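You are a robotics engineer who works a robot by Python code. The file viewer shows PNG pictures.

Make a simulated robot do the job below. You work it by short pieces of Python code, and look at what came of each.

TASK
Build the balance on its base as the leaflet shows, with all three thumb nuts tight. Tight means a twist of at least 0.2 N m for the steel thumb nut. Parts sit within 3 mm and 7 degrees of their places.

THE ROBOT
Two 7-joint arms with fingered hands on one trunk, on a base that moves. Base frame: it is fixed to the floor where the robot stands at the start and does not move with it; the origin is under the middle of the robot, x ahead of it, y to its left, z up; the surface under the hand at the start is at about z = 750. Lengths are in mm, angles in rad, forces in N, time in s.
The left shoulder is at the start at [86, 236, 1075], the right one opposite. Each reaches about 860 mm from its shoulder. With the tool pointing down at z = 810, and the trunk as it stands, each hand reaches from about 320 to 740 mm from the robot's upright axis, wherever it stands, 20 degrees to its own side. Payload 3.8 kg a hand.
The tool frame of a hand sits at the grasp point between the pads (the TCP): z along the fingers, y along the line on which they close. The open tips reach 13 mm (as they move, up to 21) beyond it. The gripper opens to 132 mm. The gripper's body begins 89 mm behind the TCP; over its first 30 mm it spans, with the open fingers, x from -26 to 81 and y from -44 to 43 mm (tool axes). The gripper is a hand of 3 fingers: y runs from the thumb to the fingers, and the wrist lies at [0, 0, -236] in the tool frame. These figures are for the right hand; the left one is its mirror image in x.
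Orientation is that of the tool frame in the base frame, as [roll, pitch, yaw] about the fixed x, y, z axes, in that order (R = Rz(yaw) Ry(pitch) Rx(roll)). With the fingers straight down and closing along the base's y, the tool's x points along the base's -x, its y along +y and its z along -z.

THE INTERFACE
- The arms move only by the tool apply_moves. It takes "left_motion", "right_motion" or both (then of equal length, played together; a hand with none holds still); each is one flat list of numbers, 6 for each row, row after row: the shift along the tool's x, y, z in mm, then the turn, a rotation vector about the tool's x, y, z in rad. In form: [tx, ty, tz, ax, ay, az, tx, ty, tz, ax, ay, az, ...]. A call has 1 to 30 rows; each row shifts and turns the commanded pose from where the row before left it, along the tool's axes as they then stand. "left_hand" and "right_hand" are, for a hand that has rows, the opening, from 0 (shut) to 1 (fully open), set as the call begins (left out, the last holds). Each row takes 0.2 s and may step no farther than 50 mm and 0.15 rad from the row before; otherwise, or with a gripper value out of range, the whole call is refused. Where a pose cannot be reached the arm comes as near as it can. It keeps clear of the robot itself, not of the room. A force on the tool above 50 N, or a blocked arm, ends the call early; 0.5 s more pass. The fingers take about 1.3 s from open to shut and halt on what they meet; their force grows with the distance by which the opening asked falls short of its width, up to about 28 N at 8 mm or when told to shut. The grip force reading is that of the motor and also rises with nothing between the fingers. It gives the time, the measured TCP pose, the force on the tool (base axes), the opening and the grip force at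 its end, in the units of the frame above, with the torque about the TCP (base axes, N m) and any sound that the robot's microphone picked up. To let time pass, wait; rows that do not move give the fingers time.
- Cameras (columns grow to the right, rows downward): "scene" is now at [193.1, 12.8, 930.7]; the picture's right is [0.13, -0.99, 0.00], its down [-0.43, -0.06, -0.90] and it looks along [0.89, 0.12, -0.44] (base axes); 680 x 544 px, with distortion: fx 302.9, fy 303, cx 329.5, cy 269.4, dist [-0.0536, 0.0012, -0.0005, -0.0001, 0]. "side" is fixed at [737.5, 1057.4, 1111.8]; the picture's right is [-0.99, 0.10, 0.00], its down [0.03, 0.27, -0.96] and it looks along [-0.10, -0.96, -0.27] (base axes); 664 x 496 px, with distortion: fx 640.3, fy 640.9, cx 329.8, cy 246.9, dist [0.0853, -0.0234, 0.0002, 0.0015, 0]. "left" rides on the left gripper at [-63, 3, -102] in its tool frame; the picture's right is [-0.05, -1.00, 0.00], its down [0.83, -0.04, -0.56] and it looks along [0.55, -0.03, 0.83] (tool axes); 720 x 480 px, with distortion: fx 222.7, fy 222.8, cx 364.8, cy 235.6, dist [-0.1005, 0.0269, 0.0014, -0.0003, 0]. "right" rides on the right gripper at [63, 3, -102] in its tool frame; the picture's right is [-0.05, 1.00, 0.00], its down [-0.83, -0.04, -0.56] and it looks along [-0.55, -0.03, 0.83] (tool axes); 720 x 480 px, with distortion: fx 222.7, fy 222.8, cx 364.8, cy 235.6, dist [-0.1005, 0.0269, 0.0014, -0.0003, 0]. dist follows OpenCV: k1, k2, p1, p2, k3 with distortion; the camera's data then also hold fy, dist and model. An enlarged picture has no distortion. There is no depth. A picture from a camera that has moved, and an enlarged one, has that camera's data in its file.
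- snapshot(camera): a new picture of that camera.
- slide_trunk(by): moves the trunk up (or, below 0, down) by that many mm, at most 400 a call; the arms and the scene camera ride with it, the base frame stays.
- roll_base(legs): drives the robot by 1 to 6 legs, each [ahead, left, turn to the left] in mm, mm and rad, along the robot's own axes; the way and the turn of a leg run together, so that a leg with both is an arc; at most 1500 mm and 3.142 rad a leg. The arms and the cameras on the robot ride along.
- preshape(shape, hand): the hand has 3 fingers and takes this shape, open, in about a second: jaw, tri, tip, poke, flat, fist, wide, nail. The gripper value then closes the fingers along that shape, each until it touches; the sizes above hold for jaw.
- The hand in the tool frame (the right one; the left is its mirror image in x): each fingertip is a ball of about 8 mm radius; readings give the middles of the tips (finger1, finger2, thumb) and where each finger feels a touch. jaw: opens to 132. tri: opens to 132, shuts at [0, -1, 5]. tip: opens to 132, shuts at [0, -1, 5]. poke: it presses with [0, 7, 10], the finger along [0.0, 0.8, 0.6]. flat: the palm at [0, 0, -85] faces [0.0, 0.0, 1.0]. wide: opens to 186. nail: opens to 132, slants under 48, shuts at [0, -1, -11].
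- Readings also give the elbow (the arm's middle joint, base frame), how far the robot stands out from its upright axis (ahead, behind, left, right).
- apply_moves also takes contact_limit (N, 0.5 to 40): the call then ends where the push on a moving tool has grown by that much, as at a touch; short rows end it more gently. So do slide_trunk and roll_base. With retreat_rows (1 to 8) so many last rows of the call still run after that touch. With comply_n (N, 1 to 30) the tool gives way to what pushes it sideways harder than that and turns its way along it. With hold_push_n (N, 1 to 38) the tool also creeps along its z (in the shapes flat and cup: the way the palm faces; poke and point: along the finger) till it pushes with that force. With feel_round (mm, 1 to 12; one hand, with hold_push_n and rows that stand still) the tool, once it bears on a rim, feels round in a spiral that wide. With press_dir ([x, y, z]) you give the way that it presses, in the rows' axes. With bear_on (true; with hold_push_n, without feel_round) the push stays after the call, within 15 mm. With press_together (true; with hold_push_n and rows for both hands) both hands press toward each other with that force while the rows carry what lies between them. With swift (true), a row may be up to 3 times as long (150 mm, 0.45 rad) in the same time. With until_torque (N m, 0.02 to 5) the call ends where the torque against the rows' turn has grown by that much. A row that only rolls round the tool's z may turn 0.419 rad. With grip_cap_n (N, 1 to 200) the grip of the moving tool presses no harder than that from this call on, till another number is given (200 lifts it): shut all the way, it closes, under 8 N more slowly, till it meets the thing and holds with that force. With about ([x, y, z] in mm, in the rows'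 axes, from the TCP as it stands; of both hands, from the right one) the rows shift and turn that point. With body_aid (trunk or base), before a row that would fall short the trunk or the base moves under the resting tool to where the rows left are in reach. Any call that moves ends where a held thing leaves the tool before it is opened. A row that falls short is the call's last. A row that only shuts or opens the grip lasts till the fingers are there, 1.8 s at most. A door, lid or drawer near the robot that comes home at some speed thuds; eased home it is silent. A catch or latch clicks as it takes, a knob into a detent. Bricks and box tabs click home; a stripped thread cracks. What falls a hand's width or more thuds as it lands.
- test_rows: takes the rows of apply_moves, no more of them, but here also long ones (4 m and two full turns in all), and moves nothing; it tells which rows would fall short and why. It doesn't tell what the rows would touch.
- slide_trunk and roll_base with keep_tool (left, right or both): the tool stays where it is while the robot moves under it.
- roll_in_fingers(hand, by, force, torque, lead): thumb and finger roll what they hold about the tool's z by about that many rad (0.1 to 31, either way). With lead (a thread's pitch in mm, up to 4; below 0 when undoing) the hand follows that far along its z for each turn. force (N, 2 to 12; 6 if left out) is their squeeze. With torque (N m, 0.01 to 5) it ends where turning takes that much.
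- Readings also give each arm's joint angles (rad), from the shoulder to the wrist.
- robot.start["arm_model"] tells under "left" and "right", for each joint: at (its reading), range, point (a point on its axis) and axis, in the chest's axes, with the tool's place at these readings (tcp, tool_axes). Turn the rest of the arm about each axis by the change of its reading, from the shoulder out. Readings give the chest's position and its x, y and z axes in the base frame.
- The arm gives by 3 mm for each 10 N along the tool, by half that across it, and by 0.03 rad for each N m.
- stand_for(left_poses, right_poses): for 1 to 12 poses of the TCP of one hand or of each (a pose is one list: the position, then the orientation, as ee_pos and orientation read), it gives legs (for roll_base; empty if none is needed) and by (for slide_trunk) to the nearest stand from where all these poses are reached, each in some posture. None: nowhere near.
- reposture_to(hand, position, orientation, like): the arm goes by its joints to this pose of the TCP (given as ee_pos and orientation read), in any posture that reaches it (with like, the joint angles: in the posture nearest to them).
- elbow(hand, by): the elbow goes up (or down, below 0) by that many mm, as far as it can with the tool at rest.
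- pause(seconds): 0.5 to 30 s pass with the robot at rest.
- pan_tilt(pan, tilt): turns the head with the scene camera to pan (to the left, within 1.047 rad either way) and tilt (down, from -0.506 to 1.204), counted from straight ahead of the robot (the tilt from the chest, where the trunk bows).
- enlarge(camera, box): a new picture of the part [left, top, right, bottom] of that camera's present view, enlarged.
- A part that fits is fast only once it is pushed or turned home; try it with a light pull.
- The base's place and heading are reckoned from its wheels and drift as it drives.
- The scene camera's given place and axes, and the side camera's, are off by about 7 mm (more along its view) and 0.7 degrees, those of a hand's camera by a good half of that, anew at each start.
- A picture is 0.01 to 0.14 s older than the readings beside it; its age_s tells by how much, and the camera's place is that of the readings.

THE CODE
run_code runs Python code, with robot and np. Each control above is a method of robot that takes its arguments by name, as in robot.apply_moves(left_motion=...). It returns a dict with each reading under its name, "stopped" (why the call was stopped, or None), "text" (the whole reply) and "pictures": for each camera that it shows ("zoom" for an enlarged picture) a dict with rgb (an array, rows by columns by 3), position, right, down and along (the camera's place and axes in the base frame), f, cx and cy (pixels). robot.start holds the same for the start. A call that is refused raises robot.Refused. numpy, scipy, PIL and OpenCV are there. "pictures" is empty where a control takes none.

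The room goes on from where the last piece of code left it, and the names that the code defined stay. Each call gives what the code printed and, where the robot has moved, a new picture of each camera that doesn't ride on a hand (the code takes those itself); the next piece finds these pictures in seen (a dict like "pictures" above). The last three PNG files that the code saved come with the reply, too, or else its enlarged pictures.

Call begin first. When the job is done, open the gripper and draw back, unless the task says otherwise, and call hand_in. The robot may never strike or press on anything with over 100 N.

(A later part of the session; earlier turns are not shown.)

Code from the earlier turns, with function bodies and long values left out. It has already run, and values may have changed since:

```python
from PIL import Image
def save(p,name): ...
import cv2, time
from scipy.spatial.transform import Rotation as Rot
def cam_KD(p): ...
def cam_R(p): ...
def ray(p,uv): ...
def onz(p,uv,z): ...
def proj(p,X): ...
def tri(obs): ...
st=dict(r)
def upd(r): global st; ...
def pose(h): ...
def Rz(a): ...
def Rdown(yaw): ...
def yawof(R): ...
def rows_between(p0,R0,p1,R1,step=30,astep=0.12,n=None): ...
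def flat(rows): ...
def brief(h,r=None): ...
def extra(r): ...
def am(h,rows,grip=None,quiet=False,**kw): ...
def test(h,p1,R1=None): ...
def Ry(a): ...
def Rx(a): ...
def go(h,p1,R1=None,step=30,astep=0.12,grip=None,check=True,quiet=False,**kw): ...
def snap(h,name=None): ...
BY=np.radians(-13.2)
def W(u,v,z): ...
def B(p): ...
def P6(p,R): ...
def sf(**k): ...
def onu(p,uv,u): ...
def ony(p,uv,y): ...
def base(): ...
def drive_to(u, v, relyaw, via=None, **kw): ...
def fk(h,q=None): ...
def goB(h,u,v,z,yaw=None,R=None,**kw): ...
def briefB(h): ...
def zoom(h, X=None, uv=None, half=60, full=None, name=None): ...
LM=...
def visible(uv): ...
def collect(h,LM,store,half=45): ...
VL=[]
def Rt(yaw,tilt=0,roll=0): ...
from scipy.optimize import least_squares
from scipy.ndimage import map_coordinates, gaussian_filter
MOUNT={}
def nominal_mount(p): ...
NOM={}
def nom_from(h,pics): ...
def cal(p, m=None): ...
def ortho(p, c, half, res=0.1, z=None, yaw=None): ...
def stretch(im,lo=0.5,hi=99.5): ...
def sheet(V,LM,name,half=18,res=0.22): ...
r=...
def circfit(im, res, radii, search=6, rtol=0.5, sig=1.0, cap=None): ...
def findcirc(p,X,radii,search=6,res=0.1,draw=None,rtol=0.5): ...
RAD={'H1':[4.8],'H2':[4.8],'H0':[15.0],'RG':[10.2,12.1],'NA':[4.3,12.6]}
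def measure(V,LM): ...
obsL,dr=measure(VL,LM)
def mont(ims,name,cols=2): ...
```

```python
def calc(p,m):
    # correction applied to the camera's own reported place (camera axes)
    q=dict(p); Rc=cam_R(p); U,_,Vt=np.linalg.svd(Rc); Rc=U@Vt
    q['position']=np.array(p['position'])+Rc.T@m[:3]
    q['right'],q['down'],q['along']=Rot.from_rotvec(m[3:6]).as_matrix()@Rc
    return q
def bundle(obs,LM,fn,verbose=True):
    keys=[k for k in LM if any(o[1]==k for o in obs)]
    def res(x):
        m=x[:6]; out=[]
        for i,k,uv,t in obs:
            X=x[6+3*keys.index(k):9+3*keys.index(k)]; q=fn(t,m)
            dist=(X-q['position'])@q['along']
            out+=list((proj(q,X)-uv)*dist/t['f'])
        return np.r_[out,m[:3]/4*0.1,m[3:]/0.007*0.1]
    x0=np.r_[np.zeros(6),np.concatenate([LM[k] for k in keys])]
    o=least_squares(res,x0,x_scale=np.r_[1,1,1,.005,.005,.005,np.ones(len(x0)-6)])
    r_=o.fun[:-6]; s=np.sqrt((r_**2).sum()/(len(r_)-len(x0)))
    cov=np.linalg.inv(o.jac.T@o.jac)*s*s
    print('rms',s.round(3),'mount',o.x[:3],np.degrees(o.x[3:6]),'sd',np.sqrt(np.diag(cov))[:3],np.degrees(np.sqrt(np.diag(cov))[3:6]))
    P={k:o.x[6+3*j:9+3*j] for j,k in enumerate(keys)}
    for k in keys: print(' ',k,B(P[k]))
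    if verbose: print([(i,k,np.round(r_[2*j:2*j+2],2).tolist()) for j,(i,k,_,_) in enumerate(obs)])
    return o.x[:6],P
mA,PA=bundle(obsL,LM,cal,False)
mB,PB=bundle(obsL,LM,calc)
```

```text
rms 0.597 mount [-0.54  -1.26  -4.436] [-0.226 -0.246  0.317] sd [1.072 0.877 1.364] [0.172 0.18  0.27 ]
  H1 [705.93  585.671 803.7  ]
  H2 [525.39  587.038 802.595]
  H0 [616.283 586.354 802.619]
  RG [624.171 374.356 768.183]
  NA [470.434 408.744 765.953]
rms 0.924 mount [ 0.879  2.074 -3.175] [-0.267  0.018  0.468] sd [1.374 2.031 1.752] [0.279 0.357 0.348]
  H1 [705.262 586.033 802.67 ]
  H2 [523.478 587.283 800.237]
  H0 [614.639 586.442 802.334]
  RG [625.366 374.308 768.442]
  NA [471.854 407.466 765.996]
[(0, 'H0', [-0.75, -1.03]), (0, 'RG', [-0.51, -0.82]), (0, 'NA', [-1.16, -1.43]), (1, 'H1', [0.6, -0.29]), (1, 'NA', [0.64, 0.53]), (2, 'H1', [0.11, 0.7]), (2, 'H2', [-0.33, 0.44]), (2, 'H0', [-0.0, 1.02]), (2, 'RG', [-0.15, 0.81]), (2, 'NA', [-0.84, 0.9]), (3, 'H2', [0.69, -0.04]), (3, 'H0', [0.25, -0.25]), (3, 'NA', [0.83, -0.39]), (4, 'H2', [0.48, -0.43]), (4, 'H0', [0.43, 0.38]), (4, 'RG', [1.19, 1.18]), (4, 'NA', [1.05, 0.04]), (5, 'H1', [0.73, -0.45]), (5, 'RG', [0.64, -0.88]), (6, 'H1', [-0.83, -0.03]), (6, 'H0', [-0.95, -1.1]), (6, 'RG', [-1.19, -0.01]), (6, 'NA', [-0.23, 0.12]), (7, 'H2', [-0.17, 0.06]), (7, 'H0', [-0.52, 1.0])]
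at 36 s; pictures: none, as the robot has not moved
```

```python
tg=[(640,500,890,0,-25,0),(600,500,890,-45,0,0),(600,520,890,-90,0,0),(600,480,890,45,0,0),(600,480,890,90,0,0),(600,480,890,135,0,0),(600,480,890,180,0,0)]
def T4(p,R):
    T=np.eye(4); T[:3,:3]=R; T[:3,3]=p; return T
def d6(x): return T4(x[:3],Rot.from_rotvec(x[3:6]).as_matrix())
meas=[T4(*v['full']['tcp']) for v in VL]
rel=[np.linalg.inv(meas[i])@T4(W(*t[:3]),Rt(*t[3:])) for i,t in enumerate(tg)]
def cmds(d):
    C=[meas[0]@d6(d)]
    for r_ in rel: C.append(C[-1]@r_)
    return C
def diff(A,Bm):
    return np.r_[Bm[:3,3]-A[:3,3],np.degrees(Rot.from_matrix(Bm[:3,:3]@A[:3,:3].T).as_rotvec())]
o=least_squares(lambda d:np.concatenate([diff(c,m)*[1,1,1,4,4,4] for c,m in zip(cmds(d),meas)]),np.zeros(6))
C=cmds(o.x)
for c,m,v in zip(C,meas,VL):
    p=v['full']; Rc=cam_R(p); Rtool=(NOM['left'][1].T@Rc).T; U,_,Vt=np.linalg.svd(Rtool); Rtool=U@Vt
    print(diff(c,m).round(2), diff(c,T4(np.array(p['position'])-Rtool@NOM['left'][0],Rtool)).round(2))
obsC=[(i,k,uv,dict(t,tcp=(C[i][:3,3],C[i][:3,:3]))) for i,k,uv,t in obsL]
mC,PC=bundle(obsC,LM,cal)
```

```text
[ 1.18  0.45 -0.9  -0.06 -0.11 -0.12] [-0.27 -0.06  0.25 -0.13 -0.13 -0.03]
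[-0.46 -0.98  0.57 -0.2  -0.12  0.03] [-0.18 -0.03  0.09 -0.13 -0.18 -0.09]
[-1.19  0.01  0.85 -0.12 -0.03  0.1 ] [-0.46 -1.2   0.8  -0.2  -0.1  -0.04]
[ 0.49  0.77 -0.98 -0.16  0.07 -0.15] [-0.1   1.12 -0.94 -0.1   0.01 -0.01]
[-0.67 -0.6   0.24  0.01 -0.03  0.11] [-0.38  0.62 -0.29  0.04  0.04  0.11]
[-0.53  0.29  0.54  0.21  0.08  0.06] [-1.   -1.35  1.12  0.18  0.1   0.14]
[ 1.32 -0.01 -0.26  0.39  0.23 -0.01] [ 1.36  0.45 -0.58  0.3   0.18 -0.02]
[-0.14  0.07 -0.05 -0.07 -0.08  0.01] [-0.74  0.38 -0.48  0.05 -0.03 -0.02]
rms 0.664 mount [-0.752 -0.422 -2.795] [-0.131 -0.169 -0.463] sd [1.202 0.977 1.527] [0.192 0.2   0.3  ]
  H1 [705.616 586.894 801.103]
  H2 [523.598 587.258 799.178]
  H0 [614.826 586.528 800.959]
  RG [625.79  375.259 768.451]
  NA [471.255 406.576 764.393]
[(0, 'H0', [-0.68, -1.04]), (0, 'RG', [-0.88, -0.59]), (0, 'NA', [-0.83, -1.33]), (1, 'H1', [0.01, -0.14]), (1, 'NA', [0.49, 0.33]), (2, 'H1', [-0.38, 0.14]), (2, 'H2', [0.26, -0.14]), (2, 'H0', [0.4, 0.33]), (2, 'RG', [0.82, -0.19]), (2, 'NA', [1.03, 0.09]), (3, 'H2', [-0.09, 0.21]), (3, 'H0', [0.21, -0.01]), (3, 'NA', [0.28, 0.77]), (4, 'H2', [-0.36, -0.05]), (4, 'H0', [-0.36, 0.7]), (4, 'RG', [-0.04, 0.62]), (4, 'NA', [0.37, 0.41]), (5, 'H1', [-0.22, 0.42]), (5, 'RG', [-0.05, 0.44]), (6, 'H1', [0.15, -0.4]), (6, 'H0', [0.06, -0.53]), (6, 'RG', [0.76, -0.48]), (6, 'NA', [0.21, -0.08]), (7, 'H2', [-0.33, 0.0]), (7, 'H0', [-0.82, 0.53])]
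at 36 s; pictures: none, as the robot has not moved
```

```python
def rel_rows(h,dB,n=1):
    p,R=pose(h); d=R.T@W(*dB)/n
    return [list(d)+[0,0,0]]*n
base_t=zoom('left',X=PA['H2'],half=45); X0,_,_=findcirc(base_t,PA['H2'],[4.85],search=3)
p0=pose('left')[0]; c0=np.array(base_t['position']); cum=np.zeros(3)
box_uv=proj(snap('left'),PA['H2'])
for d in [(0,0,0),(1,0,0),(1,0,0),(1,0,0),(-1,0,0),(-1,0,0),(-1,0,0),(0,.5,0),(0,.5,0),(0,-.5,0),(0,-.5,0),(0,0,-20),(0,0,20),(0,0,20),(0,0,-20),(10,0,0),(-10,0,0)]:
    am('left',rel_rows('left',d),quiet=True); cum+=d
    t=zoom('left',uv=box_uv,half=45)
    q=dict(t); 
    for k in('right','down','along'): q[k]=base_t[k]
    q['position']=c0+W(*cum)
    X,_,_=findcirc(q,X0,[4.85],search=2.5)
    print(cum,'true-cmd',B(X0-X)[:2].round(2),'tcp-cmd',(B(pose('left')[0]-p0)-cum).round(2),'cam-cmd',(B(t['position']-c0)-cum).round(2),st['left_orientation'])
Image.new('RGB',(8,8)).save('a.png')
```

```text
[0. 0. 0.] true-cmd [0.   0.01] tcp-cmd [0. 0. 0.] cam-cmd [0. 0. 0.] [3.137, -0.006, -0.234]
[1. 0. 0.] true-cmd [0.01 0.32] tcp-cmd [ 0.45 -0.07 -1.6 ] cam-cmd [0.64 1.31 1.5 ] [3.137, -0.006, -0.234]
[2. 0. 0.] true-cmd [-1.04  0.31] tcp-cmd [-0.64 -0.09 -1.6 ] cam-cmd [-0.45  1.29  1.5 ] [3.137, -0.006, -0.234]
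[3. 0. 0.] true-cmd [-0.57  0.62] tcp-cmd [-0.44  0.91  0.5 ] cam-cmd [0.24 0.66 0.3 ] [3.137, -0.006, -0.234]
[2. 0. 0.] true-cmd [-0.36  0.39] tcp-cmd [-0.67  0.   -0.7 ] cam-cmd [0.65 0.11 0.4 ] [3.137, -0.006, -0.234]
[1. 0. 0.] true-cmd [-0.57  1.13] tcp-cmd [-1.61  1.29 -1.4 ] cam-cmd [0.24 1.73 0.6 ] [3.137, -0.006, -0.234]
[0. 0. 0.] true-cmd [-0.68  0.86] tcp-cmd [-0.85  0.11 -1.1 ] cam-cmd [-1.2   0.75  1.7 ] [3.137, -0.006, -0.234]
[0.  0.5 0. ] true-cmd [-0.68  0.32] tcp-cmd [-0.75 -0.37 -1.1 ] cam-cmd [-1.1   0.27  1.7 ] [3.137, -0.006, -0.234]
[0. 1. 0.] true-cmd [0.13 1.07] tcp-cmd [ 0.34  1.03 -1.2 ] cam-cmd [0.31 0.31 1.2 ] [3.137, -0.006, -0.234]
[0.  0.5 0. ] true-cmd [-0.18  1.12] tcp-cmd [ 0.05  1.05 -1.2 ] cam-cmd [0.03 0.23 1.2 ] [3.137, -0.006, -0.234]
[0. 0. 0.] true-cmd [-0.08  0.49] tcp-cmd [ 0.53 -0.08 -1.  ] cam-cmd [ 0.15 -1.09  0.2 ] [3.137, -0.006, -0.234]
[  0.   0. -20.] true-cmd [0.15 0.28] tcp-cmd [ 0.54 -1.   -2.4 ] cam-cmd [0.32 0.38 0.  ] [3.137, -0.007, -0.231]
[0. 0. 0.] true-cmd [0.42 1.37] tcp-cmd [0.2  0.46 0.1 ] cam-cmd [1.28 1.12 1.1 ] [3.138, -0.007, -0.234]
[ 0.  0. 20.] true-cmd [-0.66  0.71] tcp-cmd [-1.55  0.05  1.7 ] cam-cmd [-0.62  0.47  2.5 ] [3.138, -0.009, -0.232]
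[0. 0. 0.] true-cmd [-0.39  1.02] tcp-cmd [0.  0.  1.7] cam-cmd [ 0.79 -0.74  1.9 ] [3.14, -0.007, -0.234]
[10.  0.  0.] true-cmd [-0.73  1.29] tcp-cmd [ 0.23 -0.27  0.1 ] cam-cmd [1.05 0.64 1.2 ] [3.138, -0.007, -0.232]
[0. 0. 0.] true-cmd [-0.35 -0.29] tcp-cmd [-0.22 -0.36 -0.7 ] cam-cmd [ 0.19 -0.37  0.6 ] [3.138, -0.009, -0.234]
at 45 s; pictures: scene, side, a.png
```

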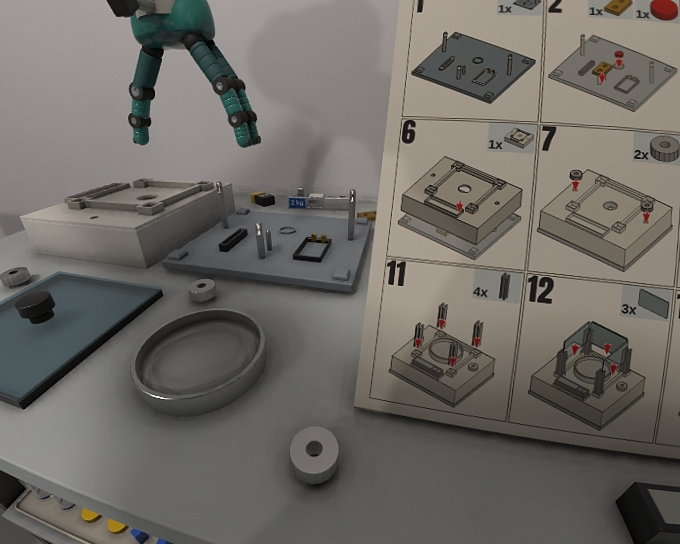

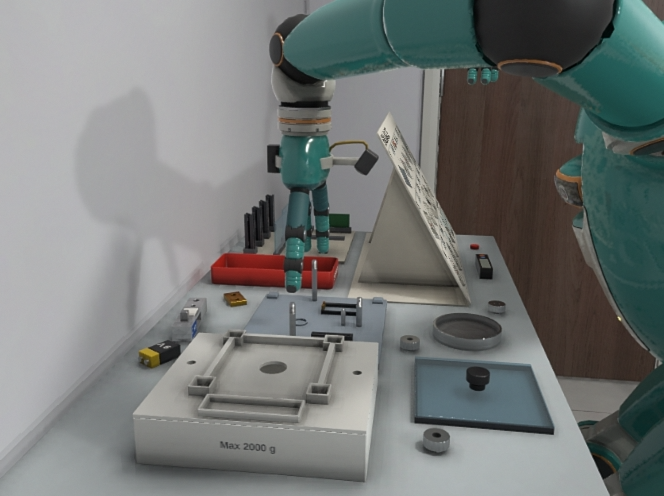

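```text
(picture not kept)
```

```python
CMD={};CN={}
def raw(h): return np.array(st[h+'_ee_pos'],float), Rot.from_euler('xyz',st[h+'_orientation']).as_matrix()
def reset(h):
    CMD[h]=T4(*raw(h)); CN[h]=1
def blend(h,p,R,w=1.0):
    k=w/(CN[h]+w); T=CMD[h]
    T[:3,3]+=k*(p-T[:3,3]); T[:3,:3]=T[:3,:3]@Rot.from_rotvec(k*Rot.from_matrix(T[:3,:3].T@R).as_rotvec()).as_matrix()
    CN[h]=min(CN[h]+w,12)
def pose(h): return CMD[h][:3,3].copy(),CMD[h][:3,:3].copy()
reset('left'); reset('right')
SPECIAL=('hold_push_n','comply_n','feel_round','about','body_aid','press_together')
def after(h,rows,r,kw):
    if r['stopped'] or any(k in kw for k in SPECIAL): reset(h); return
    T=CMD[h]; moved=0
    for row in rows:
        T=T@d6(np.array(row,float)); moved+=np.linalg.norm(row[:3])+100*np.linalg.norm(row[3:])
    CMD[h]=T
    p,R=raw(h); F=np.linalg.norm(st[h+'_force'])
    e=np.linalg.norm(p-T[:3,3]); ea=np.linalg.norm(Rot.from_matrix(T[:3,:3].T@R).as_rotvec())
    if F<2.5+LOAD.get(h,0):
        if e>4.5 or ea>0.03: print('  (pose filter reset: off by %.1f mm %.3f rad)'%(e,ea)); reset(h)
        elif moved>0.9: blend(h,p,R)
LOAD={}
def am(h,rows,grip=None,quiet=False,**kw):
    a={h+'_motion':flat(rows)}
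    if grip is not None: a[h+'_hand']=float(grip)
    r=upd(robot.apply_moves(**a,**kw)); after(h,rows,r,kw)
    if not quiet: brief(h,r); extra(r)
    return r
def brief(h,r=None):
    p,R=pose(h); pr,Rr=raw(h)
    s=f"{h} B={np.round(B(p),1)} raw={np.round(B(pr),1)} yaw={np.degrees(yawof(R)-BY):.1f} tilt={np.degrees(np.arccos(np.clip(-Rr[2,2],-1,1))):.1f} FB={np.round(B(st[h+'_force']),1)} T={st[h+'_torque']} w={st[h+'_grip_width']} gf={st[h+'_grip_force']}"
    if r is not None and r.get('stopped'): s+=' STOP:'+str(r['stopped'])
    print(s)
def extra(r):
    std=('clock','left_ee','left_ori','left_force','left_torque','left_grip','left_shape','left_fingertips','left_joint','left_elbow','right_ee','right_ori','right_force','right_torque','right_grip','right_shape','right_fingertips','right_joint','right_elbow','trunk travel','robot x','stands out','chest','head pan','left joints allow','right joints allow')
    L=[l for l in r['text'].split('\n') if l.strip() and not l.startswith(std)]
    if L: print('   >>',' | '.join(L))
def orth(M):
    U,_,Vt=np.linalg.svd(M); return U@Vt
def bestpose(h,p):
    pc,Rc=pose(h); pr,Rr=raw(h)
    if h not in NOM: return pr,Rr
    Rk=orth((NOM[h][1].T@cam_R(p)).T); pk=np.array(p['position'])-Rk@NOM[h][0]
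    w=0.6*CN[h]/(CN[h]+1.5)
    if np.linalg.norm(pc-pr)>3: w=0
    return w*pc+(1-w)*(pr+pk)/2, orth(Rr+Rk)
def snap(h,name=None):
    r=robot.snapshot(camera=h); p=r['pictures'][h]
    if h in('left','right'): p['tcp']=bestpose(h,p); p['hand']=h
    if name: save(p,name)
    return p
def zoom(h,X=None,uv=None,half=60,full=None,name=None,asp=None):
    if uv is None:
        full=full or snap(h); uv=proj(cal(full),X)
    Wd,Ht={'left':(720,480),'right':(720,480),'scene':(680,544),'side':(664,496)}[h]
    hw=half; hh=half*Ht/Wd
    cx=float(np.clip(uv[0],hw,Wd-hw)); cy=float(np.clip(uv[1],hh,Ht-hh))
    p=robot.enlarge(camera=h,box=[int(round(cx-hw)),int(round(cy-hh)),int(round(cx+hw)),int(round(cy+hh))])['pictures']['zoom']
    if h in('left','right'): p['tcp']=bestpose(h,p); p['hand']=h
    if name: save(p,name)
    return p
def blank(): Image.new('RGB',(8,8)).save('a.png')
NOM['left']=(np.array([-63.,3,-102.3]),NOM['left'][1])
LM={k:PA[k].copy() for k in PA}; MOUNT['left']=mA
LM['NC']=W(470,705,765); RAD['NC']=RAD['NA']
f=snap('left'); 
VL2=[]
def collect(h,LM,store,half=45):
    f=snap(h); v={'full':f,'tiles':{}}
    for k,X in LM.items():
        uv=proj(cal(f),X)
        vis=visible(uv if h=='left' else (720-uv[0],uv[1]))
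        if vis: v['tiles'][k]=zoom(h,uv=uv,half=half)
    store.append(v); print(len(store)-1,list(v['tiles']))
del LM['NC']
for (u,v,z,yaw,tilt,roll) in [(580,520,900,180,0,0),(560,500,960,180,-25,0),(540,480,900,180,20,0),(600,480,900,170,-15,20),(600,500,900,170,-15,-20),(600,540,880,90,-30,0),(600,470,900,90,20,0),(600,480,970,90,-10,0),(600,480,900,60,-20,20),(620,500,960,0,-30,0),(640,480,900,0,10,0),(600,500,890,0,-20,-20),(600,480,890,-30,-20,20),(600,470,900,-90,-30,0),(600,460,960,-90,-10,0),(600,450,870,-80,0,0)]:
    try:
        goB('left',u,v,z,R=Rt(yaw,tilt,roll),quiet=True); brief('left'); collect('left',LM,VL2)
    except RuntimeError as e: print(yaw,tilt,roll,str(e)[:150])
blank()
```

```text
left B=[579.5 519.9 900.2] raw=[579.1 519.9 900.5] yaw=180.1 tilt=0.5 FB=[ 0.3  0.7 -0.3] T=[-0.01, 0.01, -0.03] w=131.9 gf=0.1
0 ['H1', 'H2', 'H0', 'NA']
left B=[560.1 500.5 959.9] raw=[560.2 501.5 959.6] yaw=180.1 tilt=24.9 FB=[ 0.4 -0.7  0.5] T=[-0.02, 0.01, -0.02] w=131.9 gf=0.0
1 ['H1', 'H2', 'H0', 'NA']
left B=[540.1 479.7 900. ] raw=[540.6 478.8 900.2] yaw=180.0 tilt=20.0 FB=[ 0.  -0.5 -0.2] T=[0.0, -0.01, 0.04] w=131.9 gf=0.0
2 ['H1', 'H2', 'H0', 'RG']
left B=[600.2 480.1 900.1] raw=[601.2 480.4 900.6] yaw=164.7 tilt=24.9 FB=[ 1.7 -0.4 -0.5] T=[-0.01, 0.01, 0.02] w=131.9 gf=0.1
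3 ['H1', 'H2', 'H0', 'NA']
left B=[600.  500.1 900.2] raw=[599.9 500.4 901.2] yaw=175.4 tilt=25.0 FB=[-0.5  0.5  0.6] T=[-0.02, 0.01, 0.01] w=131.9 gf=0.1
4 ['H2', 'RG', 'NA']
left B=[599.8 540.  880. ] raw=[598.9 540.  879.9] yaw=90.0 tilt=29.9 FB=[0.5 0.3 0.3] T=[0.02, -0.01, 0.04] w=131.9 gf=0.0
5 ['H1', 'H2', 'H0', 'RG']
left B=[599.8 470.1 900. ] raw=[598.4 471.1 900. ] yaw=90.0 tilt=20.1 FB=[0.6 0.5 0.6] T=[0.0, 0.0, 0.0] w=131.9 gf=0.0
6 ['RG', 'NA']
left B=[599.8 480.  970. ] raw=[598.5 480.1 970.4] yaw=90.0 tilt=9.8 FB=[ 0.5  0.9 -0.8] T=[-0.02, 0.0, 0.02] w=131.9 gf=0.0
7 ['H1', 'H2', 'H0', 'RG', 'NA']
left B=[599.9 479.7 900. ] raw=[598.9 477.5 899.9] yaw=52.9 tilt=28.3 FB=[ 0.3 -0.  -0.4] T=[0.02, 0.03, -0.01] w=131.9 gf=0.0
8 ['H1', 'H2', 'H0', 'RG']
left B=[619.9 499.9 960.1] raw=[619.1 499.4 960.6] yaw=-0.0 tilt=30.1 FB=[-0.4  0.8 -0.3] T=[0.01, 0.04, -0.01] w=131.9 gf=0.1
9 ['H1', 'H2', 'H0', 'NA']
left B=[639.9 480.1 900.1] raw=[639.  480.9 900.9] yaw=0.0 tilt=10.3 FB=[ 0.6 -0.9 -0.3] T=[-0.02, 0.0, 0.0] w=131.9 gf=0.0
10 ['H1', 'RG', 'NA']
left B=[600.  500.1 890.1] raw=[599.5 500.9 891.4] yaw=7.1 tilt=28.3 FB=[-0.3 -0.6 -0.5] T=[0.02, -0.01, -0.04] w=131.9 gf=0.0
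11 ['H1', 'H2', 'H0']
left B=[599.9 480.  889.9] raw=[599.3 479.6 889.2] yaw=-37.1 tilt=28.1 FB=[ 0.2 -0.1 -0.3] T=[0.02, -0.03, -0.03] w=131.9 gf=0.1
12 ['H1', 'H2', 'RG', 'NA']
left B=[600.1 470.  899.9] raw=[600.9 470.5 899.1] yaw=-90.0 tilt=30.0 FB=[-0.4  0.5 -0.5] T=[-0.02, 0.03, 0.0] w=131.9 gf=0.0
13 ['H2', 'H0', 'RG', 'NA']
left B=[600. 460. 960.] raw=[599.9 460.2 960.2] yaw=-90.0 tilt=9.8 FB=[-0.2  0.5 -1. ] T=[-0.01, 0.02, -0.01] w=131.9 gf=0.1
14 ['H1', 'H2', 'H0', 'RG', 'NA']
left B=[600.  449.9 869.9] raw=[600.5 449.  869.3] yaw=-80.0 tilt=0.3 FB=[ 0.7 -0.8  0.4] T=[0.0, -0.04, 0.03] w=131.9 gf=0.1
15 ['H2', 'H0', 'RG', 'NA']
at 73 s; pictures: scene, side, a.png
```

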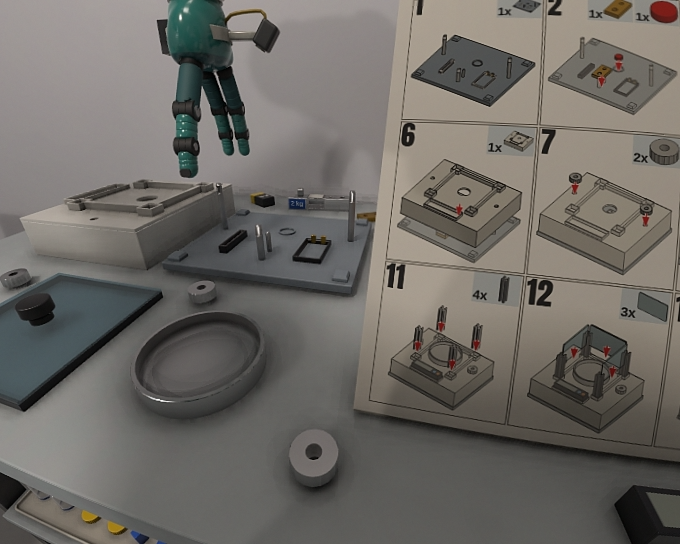

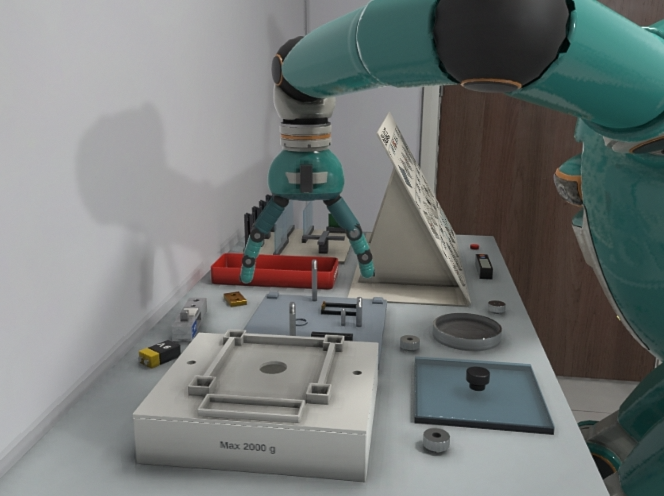

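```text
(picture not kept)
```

```python
def measure(V,LM,off=0,search=4):
    obs=[];dr=[]
    for i,v in enumerate(V):
        for k,t in v['tiles'].items():
            q=cal(t); Xn,rs,s=findcirc(q,LM[k],RAD[k],draw=dr,search=search)
            obs.append((i+off,k,proj(q,Xn),t))
    return obs,dr
RAD.update({'H1':[4.83],'H2':[4.83],'RG':[10.3,12.0],'NA':[4.35,12.5]})
obsL2,dr=measure(VL2,LM,off=100)
mont([cv2.resize(d,(130,130),interpolation=cv2.INTER_AREA) for d in dr],'a.png',11)
def bundle2(obs,LM,m0,sp=0.45,sa=0.0012,so=0.12,zfix=None):
    keys=[k for k in LM if any(o[1]==k for o in obs)]; views=sorted({o[0] for o in obs}); nk=len(keys)
    def res(x):
        m=x[:6]; out=[]; E=x[6+3*nk:].reshape(-1,6)
        for i,k,uv,t in obs:
            X=x[6+3*keys.index(k):9+3*keys.index(k)]; e=E[views.index(i)]
            tt=dict(t,tcp=(t['tcp'][0]+e[:3],Rot.from_rotvec(e[3:]).as_matrix()@t['tcp'][1]))
            q=cal(tt,m); dist=(X-q['position'])@q['along']
            out+=list((proj(q,X)-uv)*dist/t['f']/so)
        ex=[(x[8+3*keys.index(k)]-z)/0.3 for k,z in (zfix or {}).items()]
        return np.r_[out,m[:3]/4,m[3:]/0.007,(E/np.r_[sp,sp,sp,sa,sa,sa]).ravel(),ex]
    x0=np.r_[m0,np.concatenate([LM[k] for k in keys]),np.zeros(6*len(views))]
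    o=least_squares(res,x0,x_scale=np.r_[1,1,1,.005,.005,.005,np.ones(3*nk),np.tile([1,1,1,.005,.005,.005],len(views))],loss='soft_l1',f_scale=2,max_nfev=15)
    cov=np.linalg.inv(o.jac.T@o.jac); sd=np.sqrt(np.diag(cov))
    r_=o.fun[:2*len(obs)]*so; E=o.x[6+3*nk:].reshape(-1,6)
    print('img rms',np.sqrt((r_**2).mean()).round(3),'max',np.abs(r_).max().round(2),'pose rms',np.sqrt((E**2).mean(0)).round(4))
    print('mount',o.x[:3],np.degrees(o.x[3:6]),'sd',sd[:3],np.degrees(sd[3:6]))
    P={k:o.x[6+3*j:9+3*j] for j,k in enumerate(keys)}
    for k in keys: print(' ',k,B(P[k]))
    return o.x[:6],P
t0=time.time()
mL,PL=bundle2(obsL2,LM,mA); print(time.time()-t0, np.linalg.norm(PL['H1']-PL['H2']))
```

```text
img rms 0.031 max 0.08 pose rms [0.328 0.308 0.372 0.    0.    0.001]
mount [ 0.727 -0.04  -2.146] [ 0.019 -0.303 -0.008] sd [0.334 0.222 0.539] [0.042 0.033 0.089]
  H1 [705.105 585.135 801.593]
  H2 [525.676 585.83  801.602]
  H0 [615.355 585.525 801.517]
  RG [624.446 374.887 766.844]
  NA [470.906 408.114 764.013]
15.608052730560303 179.4305537816948
at 73 s; pictures: a.png
```

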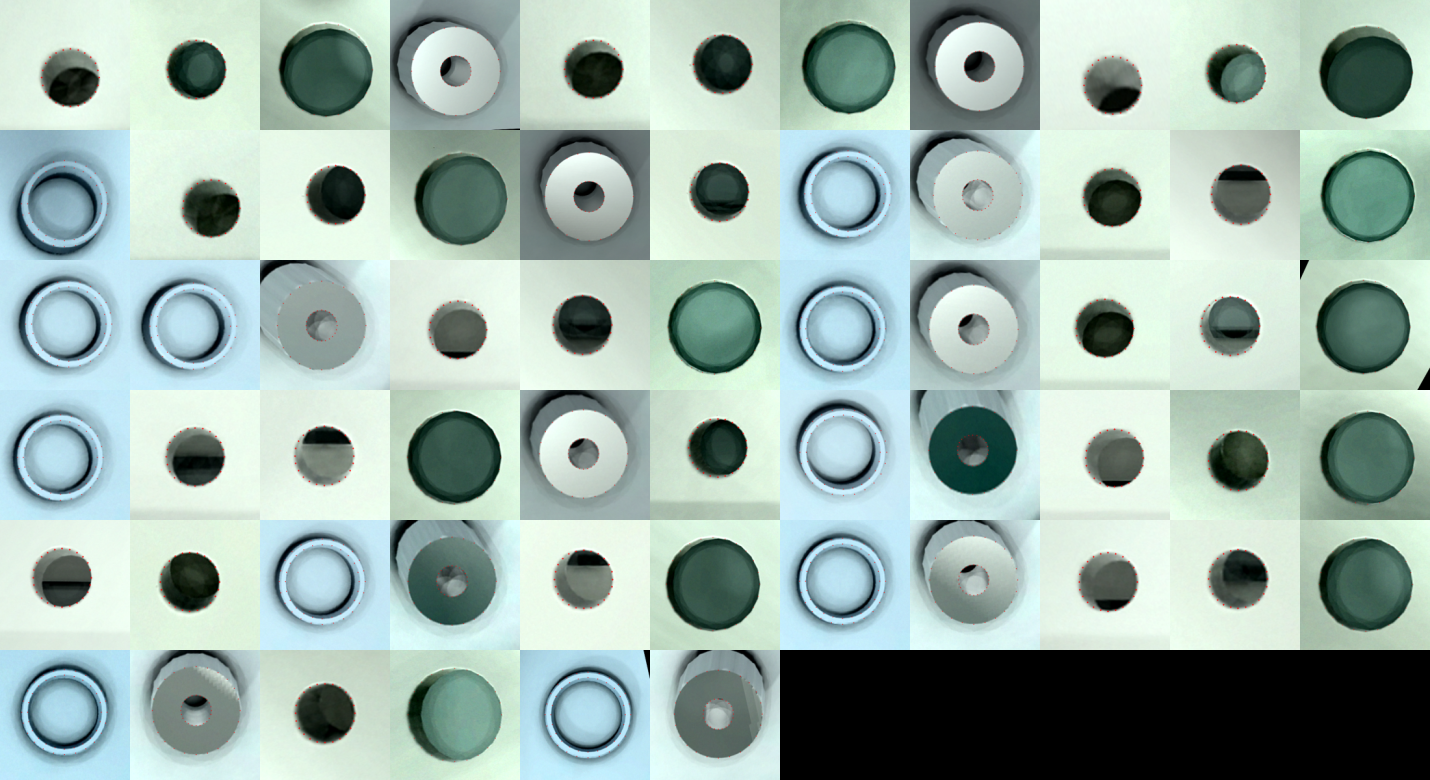

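```python
def bundle3(obs,LM,m0,sp=0.45,sa=0.0012,so=0.08,extra_res=None):
    keys=[k for k in LM if any(o[1]==k for o in obs)]; views=sorted({o[0] for o in obs}); nk=len(keys)
    h=obs[0][3]['hand']; t0,R0=NOM[h]
    ki=np.array([keys.index(o[1]) for o in obs]); vi=np.array([views.index(o[0]) for o in obs])
    tp=np.array([o[3]['tcp'][0] for o in obs]); tR=np.array([o[3]['tcp'][1] for o in obs])
    nrm=np.array([[(o[2][0]-o[3]['cx'])/o[3]['f'],(o[2][1]-o[3]['cy'])/o[3]['f']] for o in obs])
    def res(x):
        m=x[:6]; E=x[6+3*nk:].reshape(-1,6); X=x[6:6+3*nk].reshape(-1,3)
        Rr=Rot.from_rotvec(E[:,3:]).as_matrix()[vi]@tR
        Xt=np.einsum('nji,nj->ni',Rr,X[ki]-tp-E[vi,:3])-t0-m[:3]
        Xc=Xt@(R0@Rot.from_rotvec(m[3:6]).as_matrix().T).T
        out=(Xc[:,:2]-nrm*Xc[:,2:])/so
        ex=extra_res({k:X[j] for j,k in enumerate(keys)}) if extra_res else []
        return np.r_[out.ravel(),m[:3]/4,m[3:]/0.007,(E/np.r_[sp,sp,sp,sa,sa,sa]).ravel(),ex]
    x0=np.r_[m0,np.concatenate([LM[k] for k in keys]),np.zeros(6*len(views))]
    o=least_squares(res,x0,x_scale=np.r_[1,1,1,.005,.005,.005,np.ones(3*nk),np.tile([1,1,1,.005,.005,.005],len(views))],max_nfev=30)
    sd=np.sqrt(np.diag(np.linalg.inv(o.jac.T@o.jac)))
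    r_=o.fun[:2*len(obs)]*so; E=o.x[6+3*nk:].reshape(-1,6)
    print('img rms',np.sqrt((r_**2).mean()).round(3),'max',np.abs(r_).max().round(2),'pose rms',np.sqrt((E**2).mean(0))[:3],np.degrees(np.sqrt((E**2).mean(0))[3:]))
    print('mount',o.x[:3],np.degrees(o.x[3:6]),'sd',sd[:3],np.degrees(sd[3:6]))
    P={k:o.x[6+3*j:9+3*j] for j,k in enumerate(keys)}
    for k in keys: print(' ',k,B(P[k]))
    return o.x[:6],P
mL,PL=bundle3(obsL2+obsL,PL,mL,extra_res=lambda P:[(np.linalg.norm(P['H1']-P['H2'])-180)/0.05])
MOUNT['left']=mL
def grid(p,c,half,res,z=None,step=10,name=None,st_=True):
    # ortho picture with bench-coordinate ticks; c in bench coordinates
    hv,hu=(half,half) if np.isscalar(half) else half
    im=ortho(cal(p),W(*c),half,res); im=(stretch(im) if st_ else im).copy()
    H_,W_=im.shape[:2]
    for v in np.arange(np.ceil((c[1]-hv)/step)*step,c[1]+hv,step):
        x=int(round((c[1]+hv-v)/res-0.5)); cv2.line(im,(x,0),(x,8),(255,255,0),1); cv2.putText(im,'%g'%v,(x-12,20),0,0.38,(255,255,0),1)
        for u in np.arange(np.ceil((c[0]-hu)/step)*step,c[0]+hu,step):
            y=int(round((c[0]+hu-u)/res-0.5)); cv2.drawMarker(im,(x,y),(255,255,0),cv2.MARKER_CROSS,3,1)
    for u in np.arange(np.ceil((c[0]-hu)/step)*step,c[0]+hu,step):
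        y=int(round((c[0]+hu-u)/res-0.5)); cv2.line(im,(0,y),(8,y),(255,255,0),1); cv2.putText(im,'%g'%u,(10,y+4),0,0.38,(255,255,0),1)
    if name: Image.fromarray(im).save(name)
    return im
goB('left',620,420,900,R=Rt(0,-20))
goB('left',620,372,880,R=Rt(0,-20))
f=snap('left'); V1=zoom('left',X=W(590,372,765),half=130,name='a.png')
grid(V1,(590,372,764),(100,70),0.2,name='b.png')
```

```text
img rms 0.028 max 0.08 pose rms [0.434 0.338 0.381] [0.027 0.043 0.047]
mount [ 0.321 -0.059 -2.663] [-0.019 -0.295 -0.063] sd [0.133 0.153 0.336] [0.028 0.022 0.069]
  H1 [705.383 585.583 801.477]
  H2 [525.386 586.113 801.469]
  H0 [615.364 585.895 801.404]
  RG [624.689 374.564 766.56 ]
  NA [470.625 407.785 763.882]
left B=[619.9 420.  900. ] raw=[618.8 420.6 899.8] yaw=0.0 tilt=19.9 FB=[ 0.2 -1.4 -0.3] T=[-0.03, 0.0, -0.03] w=131.9 gf=0.0
left B=[620.  371.9 880. ] raw=[619.6 370.8 879.5] yaw=0.0 tilt=19.9 FB=[0.5 0.4 0.4] T=[0.0, 0.02, 0.03] w=131.9 gf=0.1
at 76 s; pictures: scene, side, a.png, b.png
```

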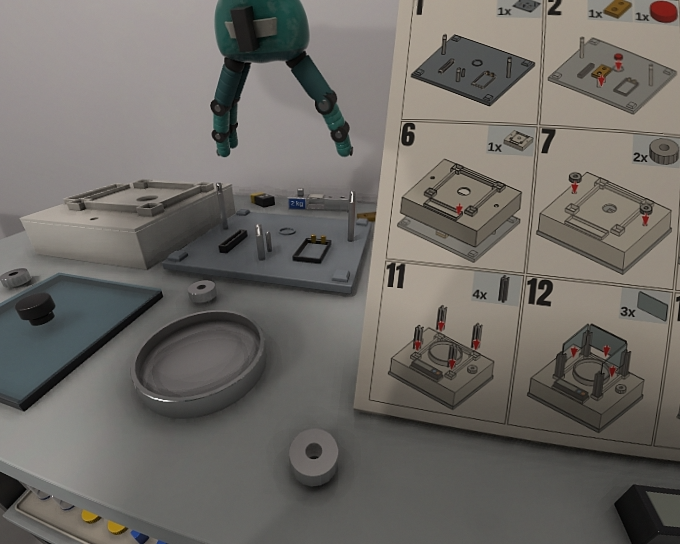

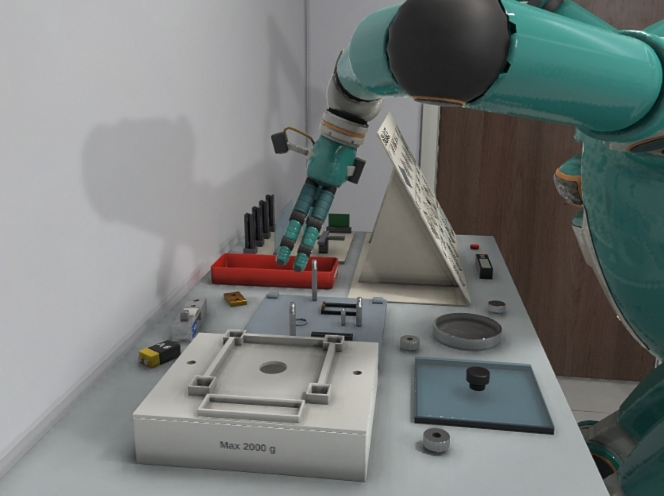

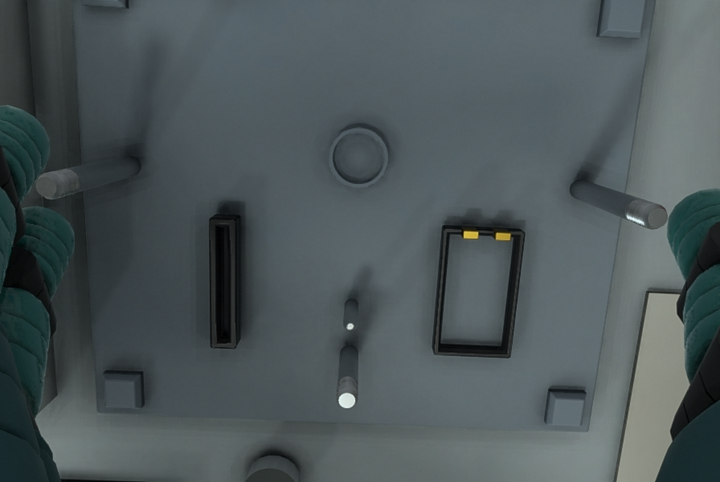

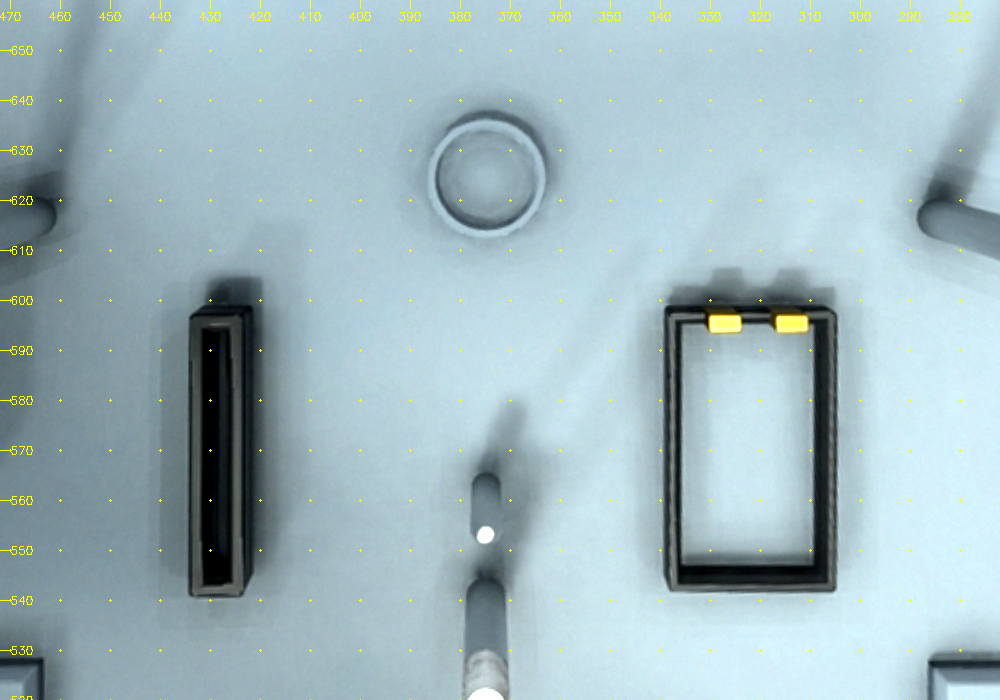

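```python
VP={'a':[V1]}
def tiles(h,pts,half=50):
    f=snap(h); return {k:zoom(h,X=W(*X),full=f,half=half) for k,X in pts.items()}
pts={'S0':(548,375,790),'slot':(571,428,770),'hold':(571,322,768),'SL':(617,465,815),'SR':(617,285,815),'RG':(624.7,374.6,766)}
TP={}
TP[0]=tiles('left',pts)
goB('left',600,420,900,R=Rt(90,-10),quiet=True); goB('left',575,400,880,R=Rt(90,-10))
TP[90]=tiles('left',pts); V2=zoom('left',X=W(590,372,765),half=150,name='a.png')
goB('left',600,420,900,R=Rt(180,-10),quiet=True); goB('left',570,385,880,R=Rt(180,-10))
TP[180]=tiles('left',pts); V3=zoom('left',X=W(590,372,765),half=150,name='b.png')
mont([TP[k][n]['rgb'][::2,::2] for n in ('S0','slot','hold') for k in TP],'c.png',3)
```

```text
left B=[574.9 400.  880. ] raw=[574.3 400.  879.5] yaw=90.0 tilt=10.1 FB=[-0.1  0.4 -0.8] T=[-0.01, -0.03, -0.01] w=131.9 gf=0.1
left B=[570.  385.  879.9] raw=[569.4 384.9 878.9] yaw=180.0 tilt=9.8 FB=[0.1 0.1 1.3] T=[-0.01, -0.01, 0.01] w=131.9 gf=0.2
at 85 s; pictures: scene, side, a.png, b.png, c.png
```

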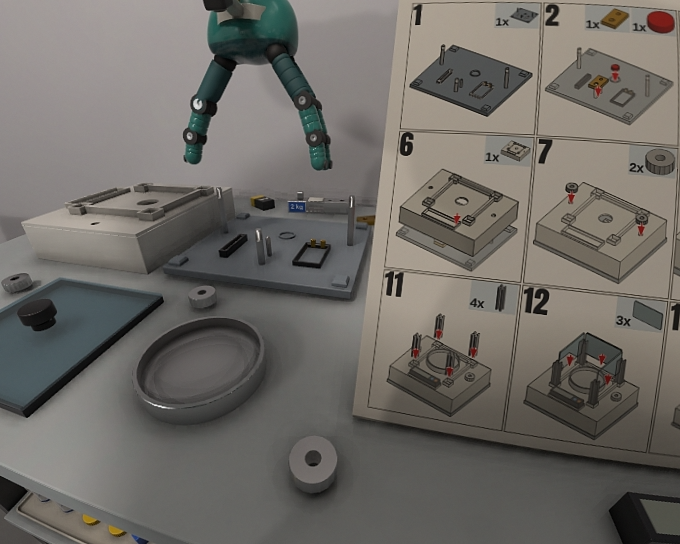

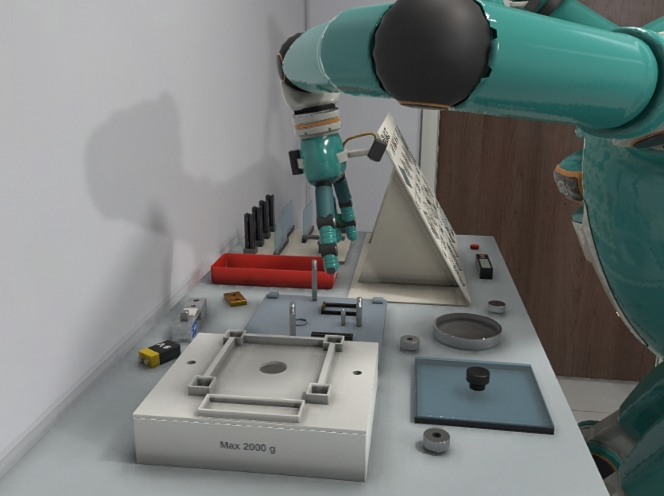

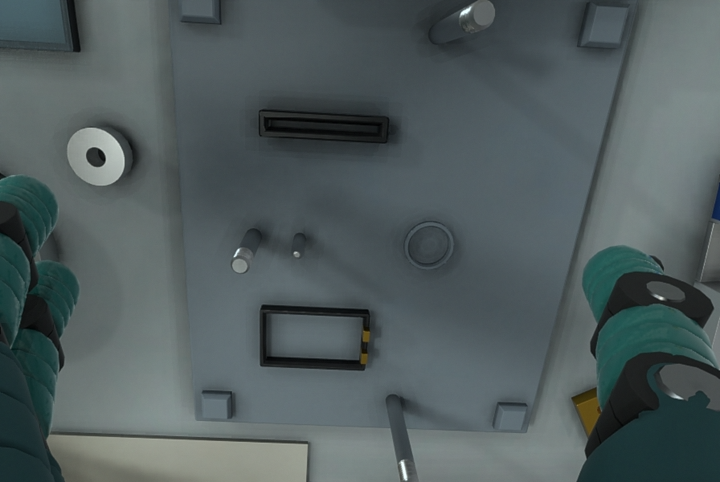

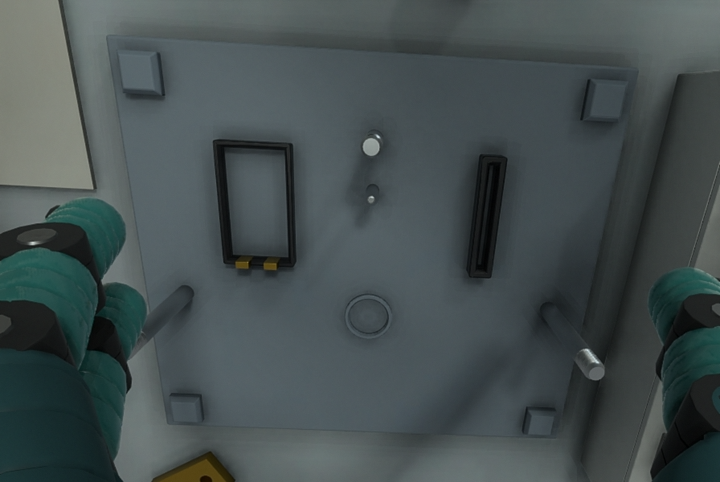

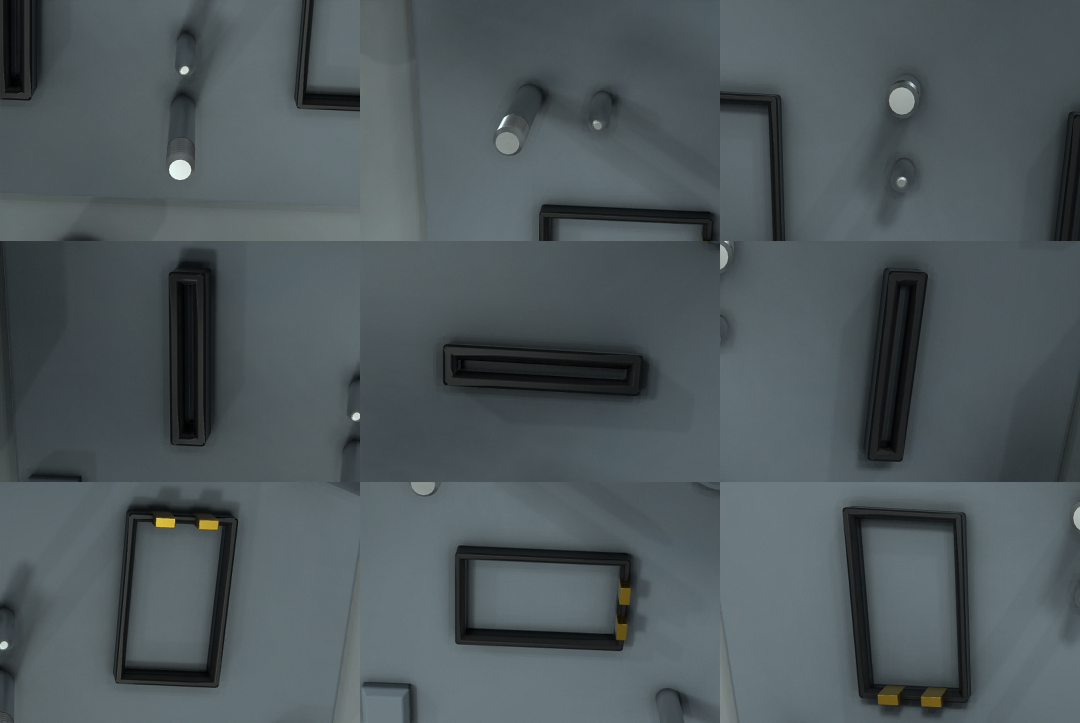

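```python
def triB(obs,label=''):
    X,e=tri([(cal(p),uv) for p,uv in obs]); print(label,B(X).round(2),e); return B(X)
def circ3(pics,XB,radii,search=2.5,label='',it=2,draw=None):
    X=W(*XB)
    for _ in range(it):
        obs=[];R_=[]
        for p in pics:
            q=cal(p); Xn,rs,s=findcirc(q,X,radii,search=search,draw=draw if _==it-1 else None); obs.append((q,proj(q,Xn))); R_.append(rs)
        X,e=tri(obs)
    print(label,B(X).round(2),e,np.mean(R_,0).round(2)); return B(X)
g=lambda k,n:TP[k][n]
S0=triB([(g(0,'S0'),(360,336)),(g(90,'S0'),(296,284)),(g(180,'S0'),(364,200))],'S0')
S0=circ3([g(k,'S0') for k in TP],S0,[3.0],label='S0')
P0=triB([(g(0,'S0'),(369,140)),(g(90,'S0'),(476,248)),(g(180,'S0'),(363,363))],'pin')
SL=triB([(V1,(48,185)),(V2,(483,12)),(V3,(596,372))],'SL')
triB([(V1,(655,217)),(V3,(0,0))][:1]+[(seen['side'],(314,261))],'SR(rough)')
# slot top corners
triB([(g(0,'slot'),(338,62)),(g(90,'slot'),(566,230)),(g(180,'slot'),(366,440))],'slot far-left')
triB([(g(0,'slot'),(410,408)),(g(90,'slot'),(168,288)),(g(180,'slot'),(328,56))],'slot near-right')
triB([(g(0,'hold'),(230,398)),(g(90,'hold'),(192,132)),(g(180,'hold'),(492,64))],'holder near-left')
triB([(g(0,'hold'),(330,80)),(g(90,'hold'),(530,226)),(g(180,'hold'),(422,438))],'contact')
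triB([(V1,(590,431)),(V2,(196,420)),(V3,(107,36))],'plate near-right')
triB([(V1,(96,412)),(V3,(637,70))],'plate near-left')
triB([(V2,(526,432)),(V3,(166,424))],'plate far-right')
ims=[grid(g(k,'slot'),(571,428,772),(12,34),0.1,step=5) for k in TP]+[grid(g(k,'hold'),(571,322,769.5),(22,34),0.1,step=5) for k in (0,180)]
Image.fromarray(np.hstack(ims)).save('a.png')
```

```text
S0 [540.83 374.98 805.91] [0.36, 0.1, 0.43]
S0 [540.81 374.98 806.71] [0.29, 0.17, 0.32] [2.96]
pin [562.56 375.06 789.  ] [0.45, 0.13, 0.35]
SL [616.86 465.01 827.52] [0.41, 0.04, 0.37]
SR(rough) [616.6  285.1  827.95] [0.33, 0.33]
slot far-left [598.82 431.89 773.78] [0.47, 0.19, 0.64]
slot near-right [544.45 421.   772.09] [0.35, 0.21, 0.52]
holder near-left [544.41 339.93 768.67] [1.02, 0.32, 0.78]
contact [597.53 329.51 775.07] [0.4, 0.14, 0.33]
plate near-right [507.3  265.1  762.76] [0.88, 0.38, 0.82]
plate near-left [508.12 483.83 764.17] [0.34, 0.34]
plate far-right [696.02 265.11 762.97] [0.42, 0.42]
at 85 s; pictures: a.png
```

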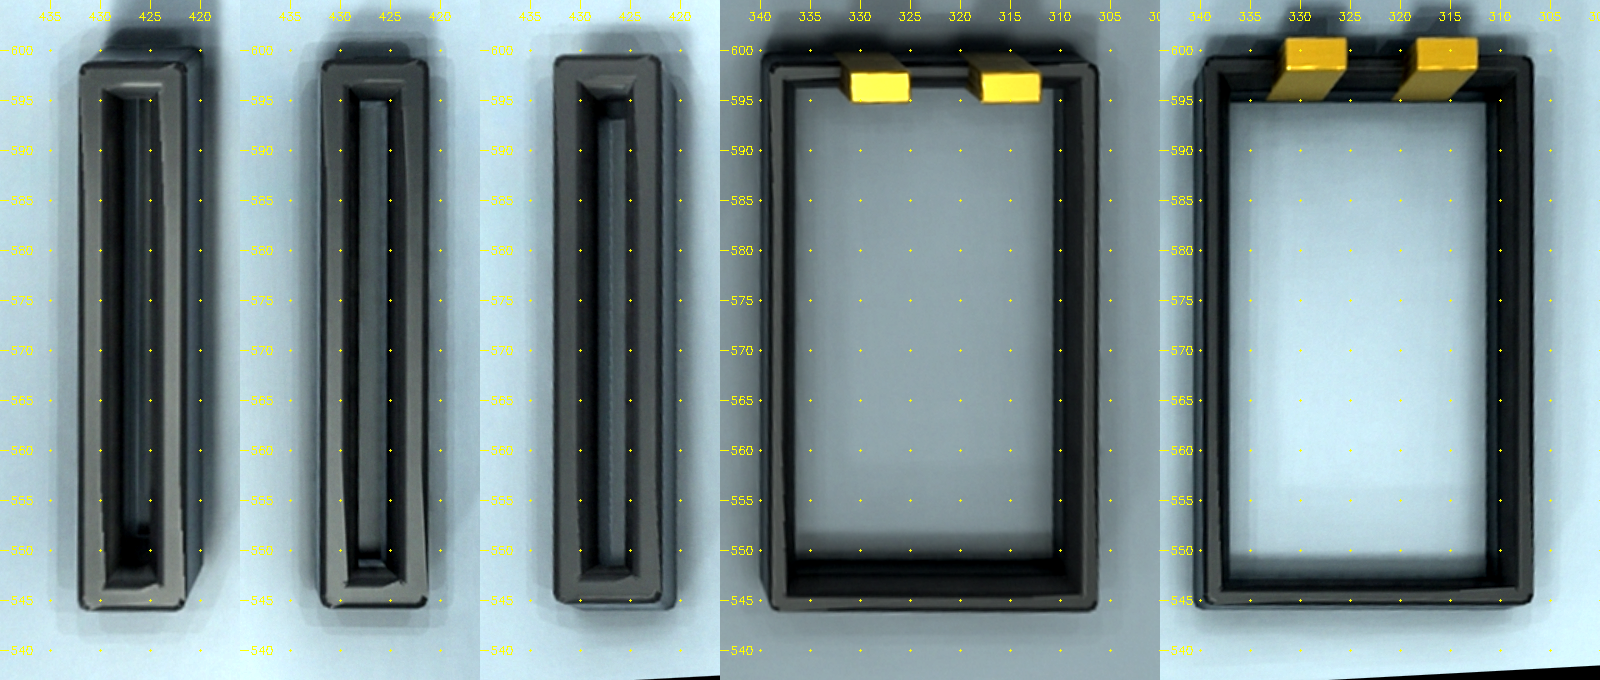

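```python
PM=dict(S0=(540.8,375.0,806.5),pin=(562.7,375.0,789),ring=(624.7,374.8,766.6),SL=(616.8,465,827.5),SR=(616.8,285,827.5),slot=(571.7,427,772.5),hold=(571.7,323,769.5))
goB('left',690,360,890,R=Rt(180,0))
pts={'brass':(744,271,758),'lc':(782,372,770),'bat':(778,481,765)}
TQ={}
TQ[180]=tiles('left',pts,70)
goB('left',690,400,900,R=Rt(90,0),quiet=True)
goB('left',740,400,880,R=Rt(90,-10))
TQ[90]=tiles('left',pts,70)
goB('left',690,380,900,R=Rt(0,0),quiet=True)
goB('left',760,340,880,R=Rt(0,-25))
TQ[0]=tiles('left',pts,70)
mont([TQ[k][n]['rgb'] for n in ('brass',) for k in TQ]+[TQ[0]['bat']['rgb']],'a.png',2)
mont([TQ[k][n]['rgb'] for n in ('lc',) for k in TQ]+[TQ[180]['bat']['rgb']],'b.png',2)
```

```text
left B=[690.1 360.  890. ] raw=[691.1 360.2 889.5] yaw=180.0 tilt=0.1 FB=[ 0.1 -0.2 -0.7] T=[0.01, 0.01, 0.0] w=131.9 gf=0.1
left B=[740.  400.1 880.1] raw=[739.5 401.2 881.7] yaw=90.0 tilt=10.3 FB=[ 0.2 -1.   0.1] T=[0.02, 0.02, 0.04] w=131.9 gf=0.0
left B=[760.1 340.  880. ] raw=[760.7 340.4 879.8] yaw=0.0 tilt=25.1 FB=[ 0.8 -0.1 -1. ] T=[0.02, -0.03, 0.02] w=131.9 gf=0.1
at 95 s; pictures: scene, side, a.png, b.png
```

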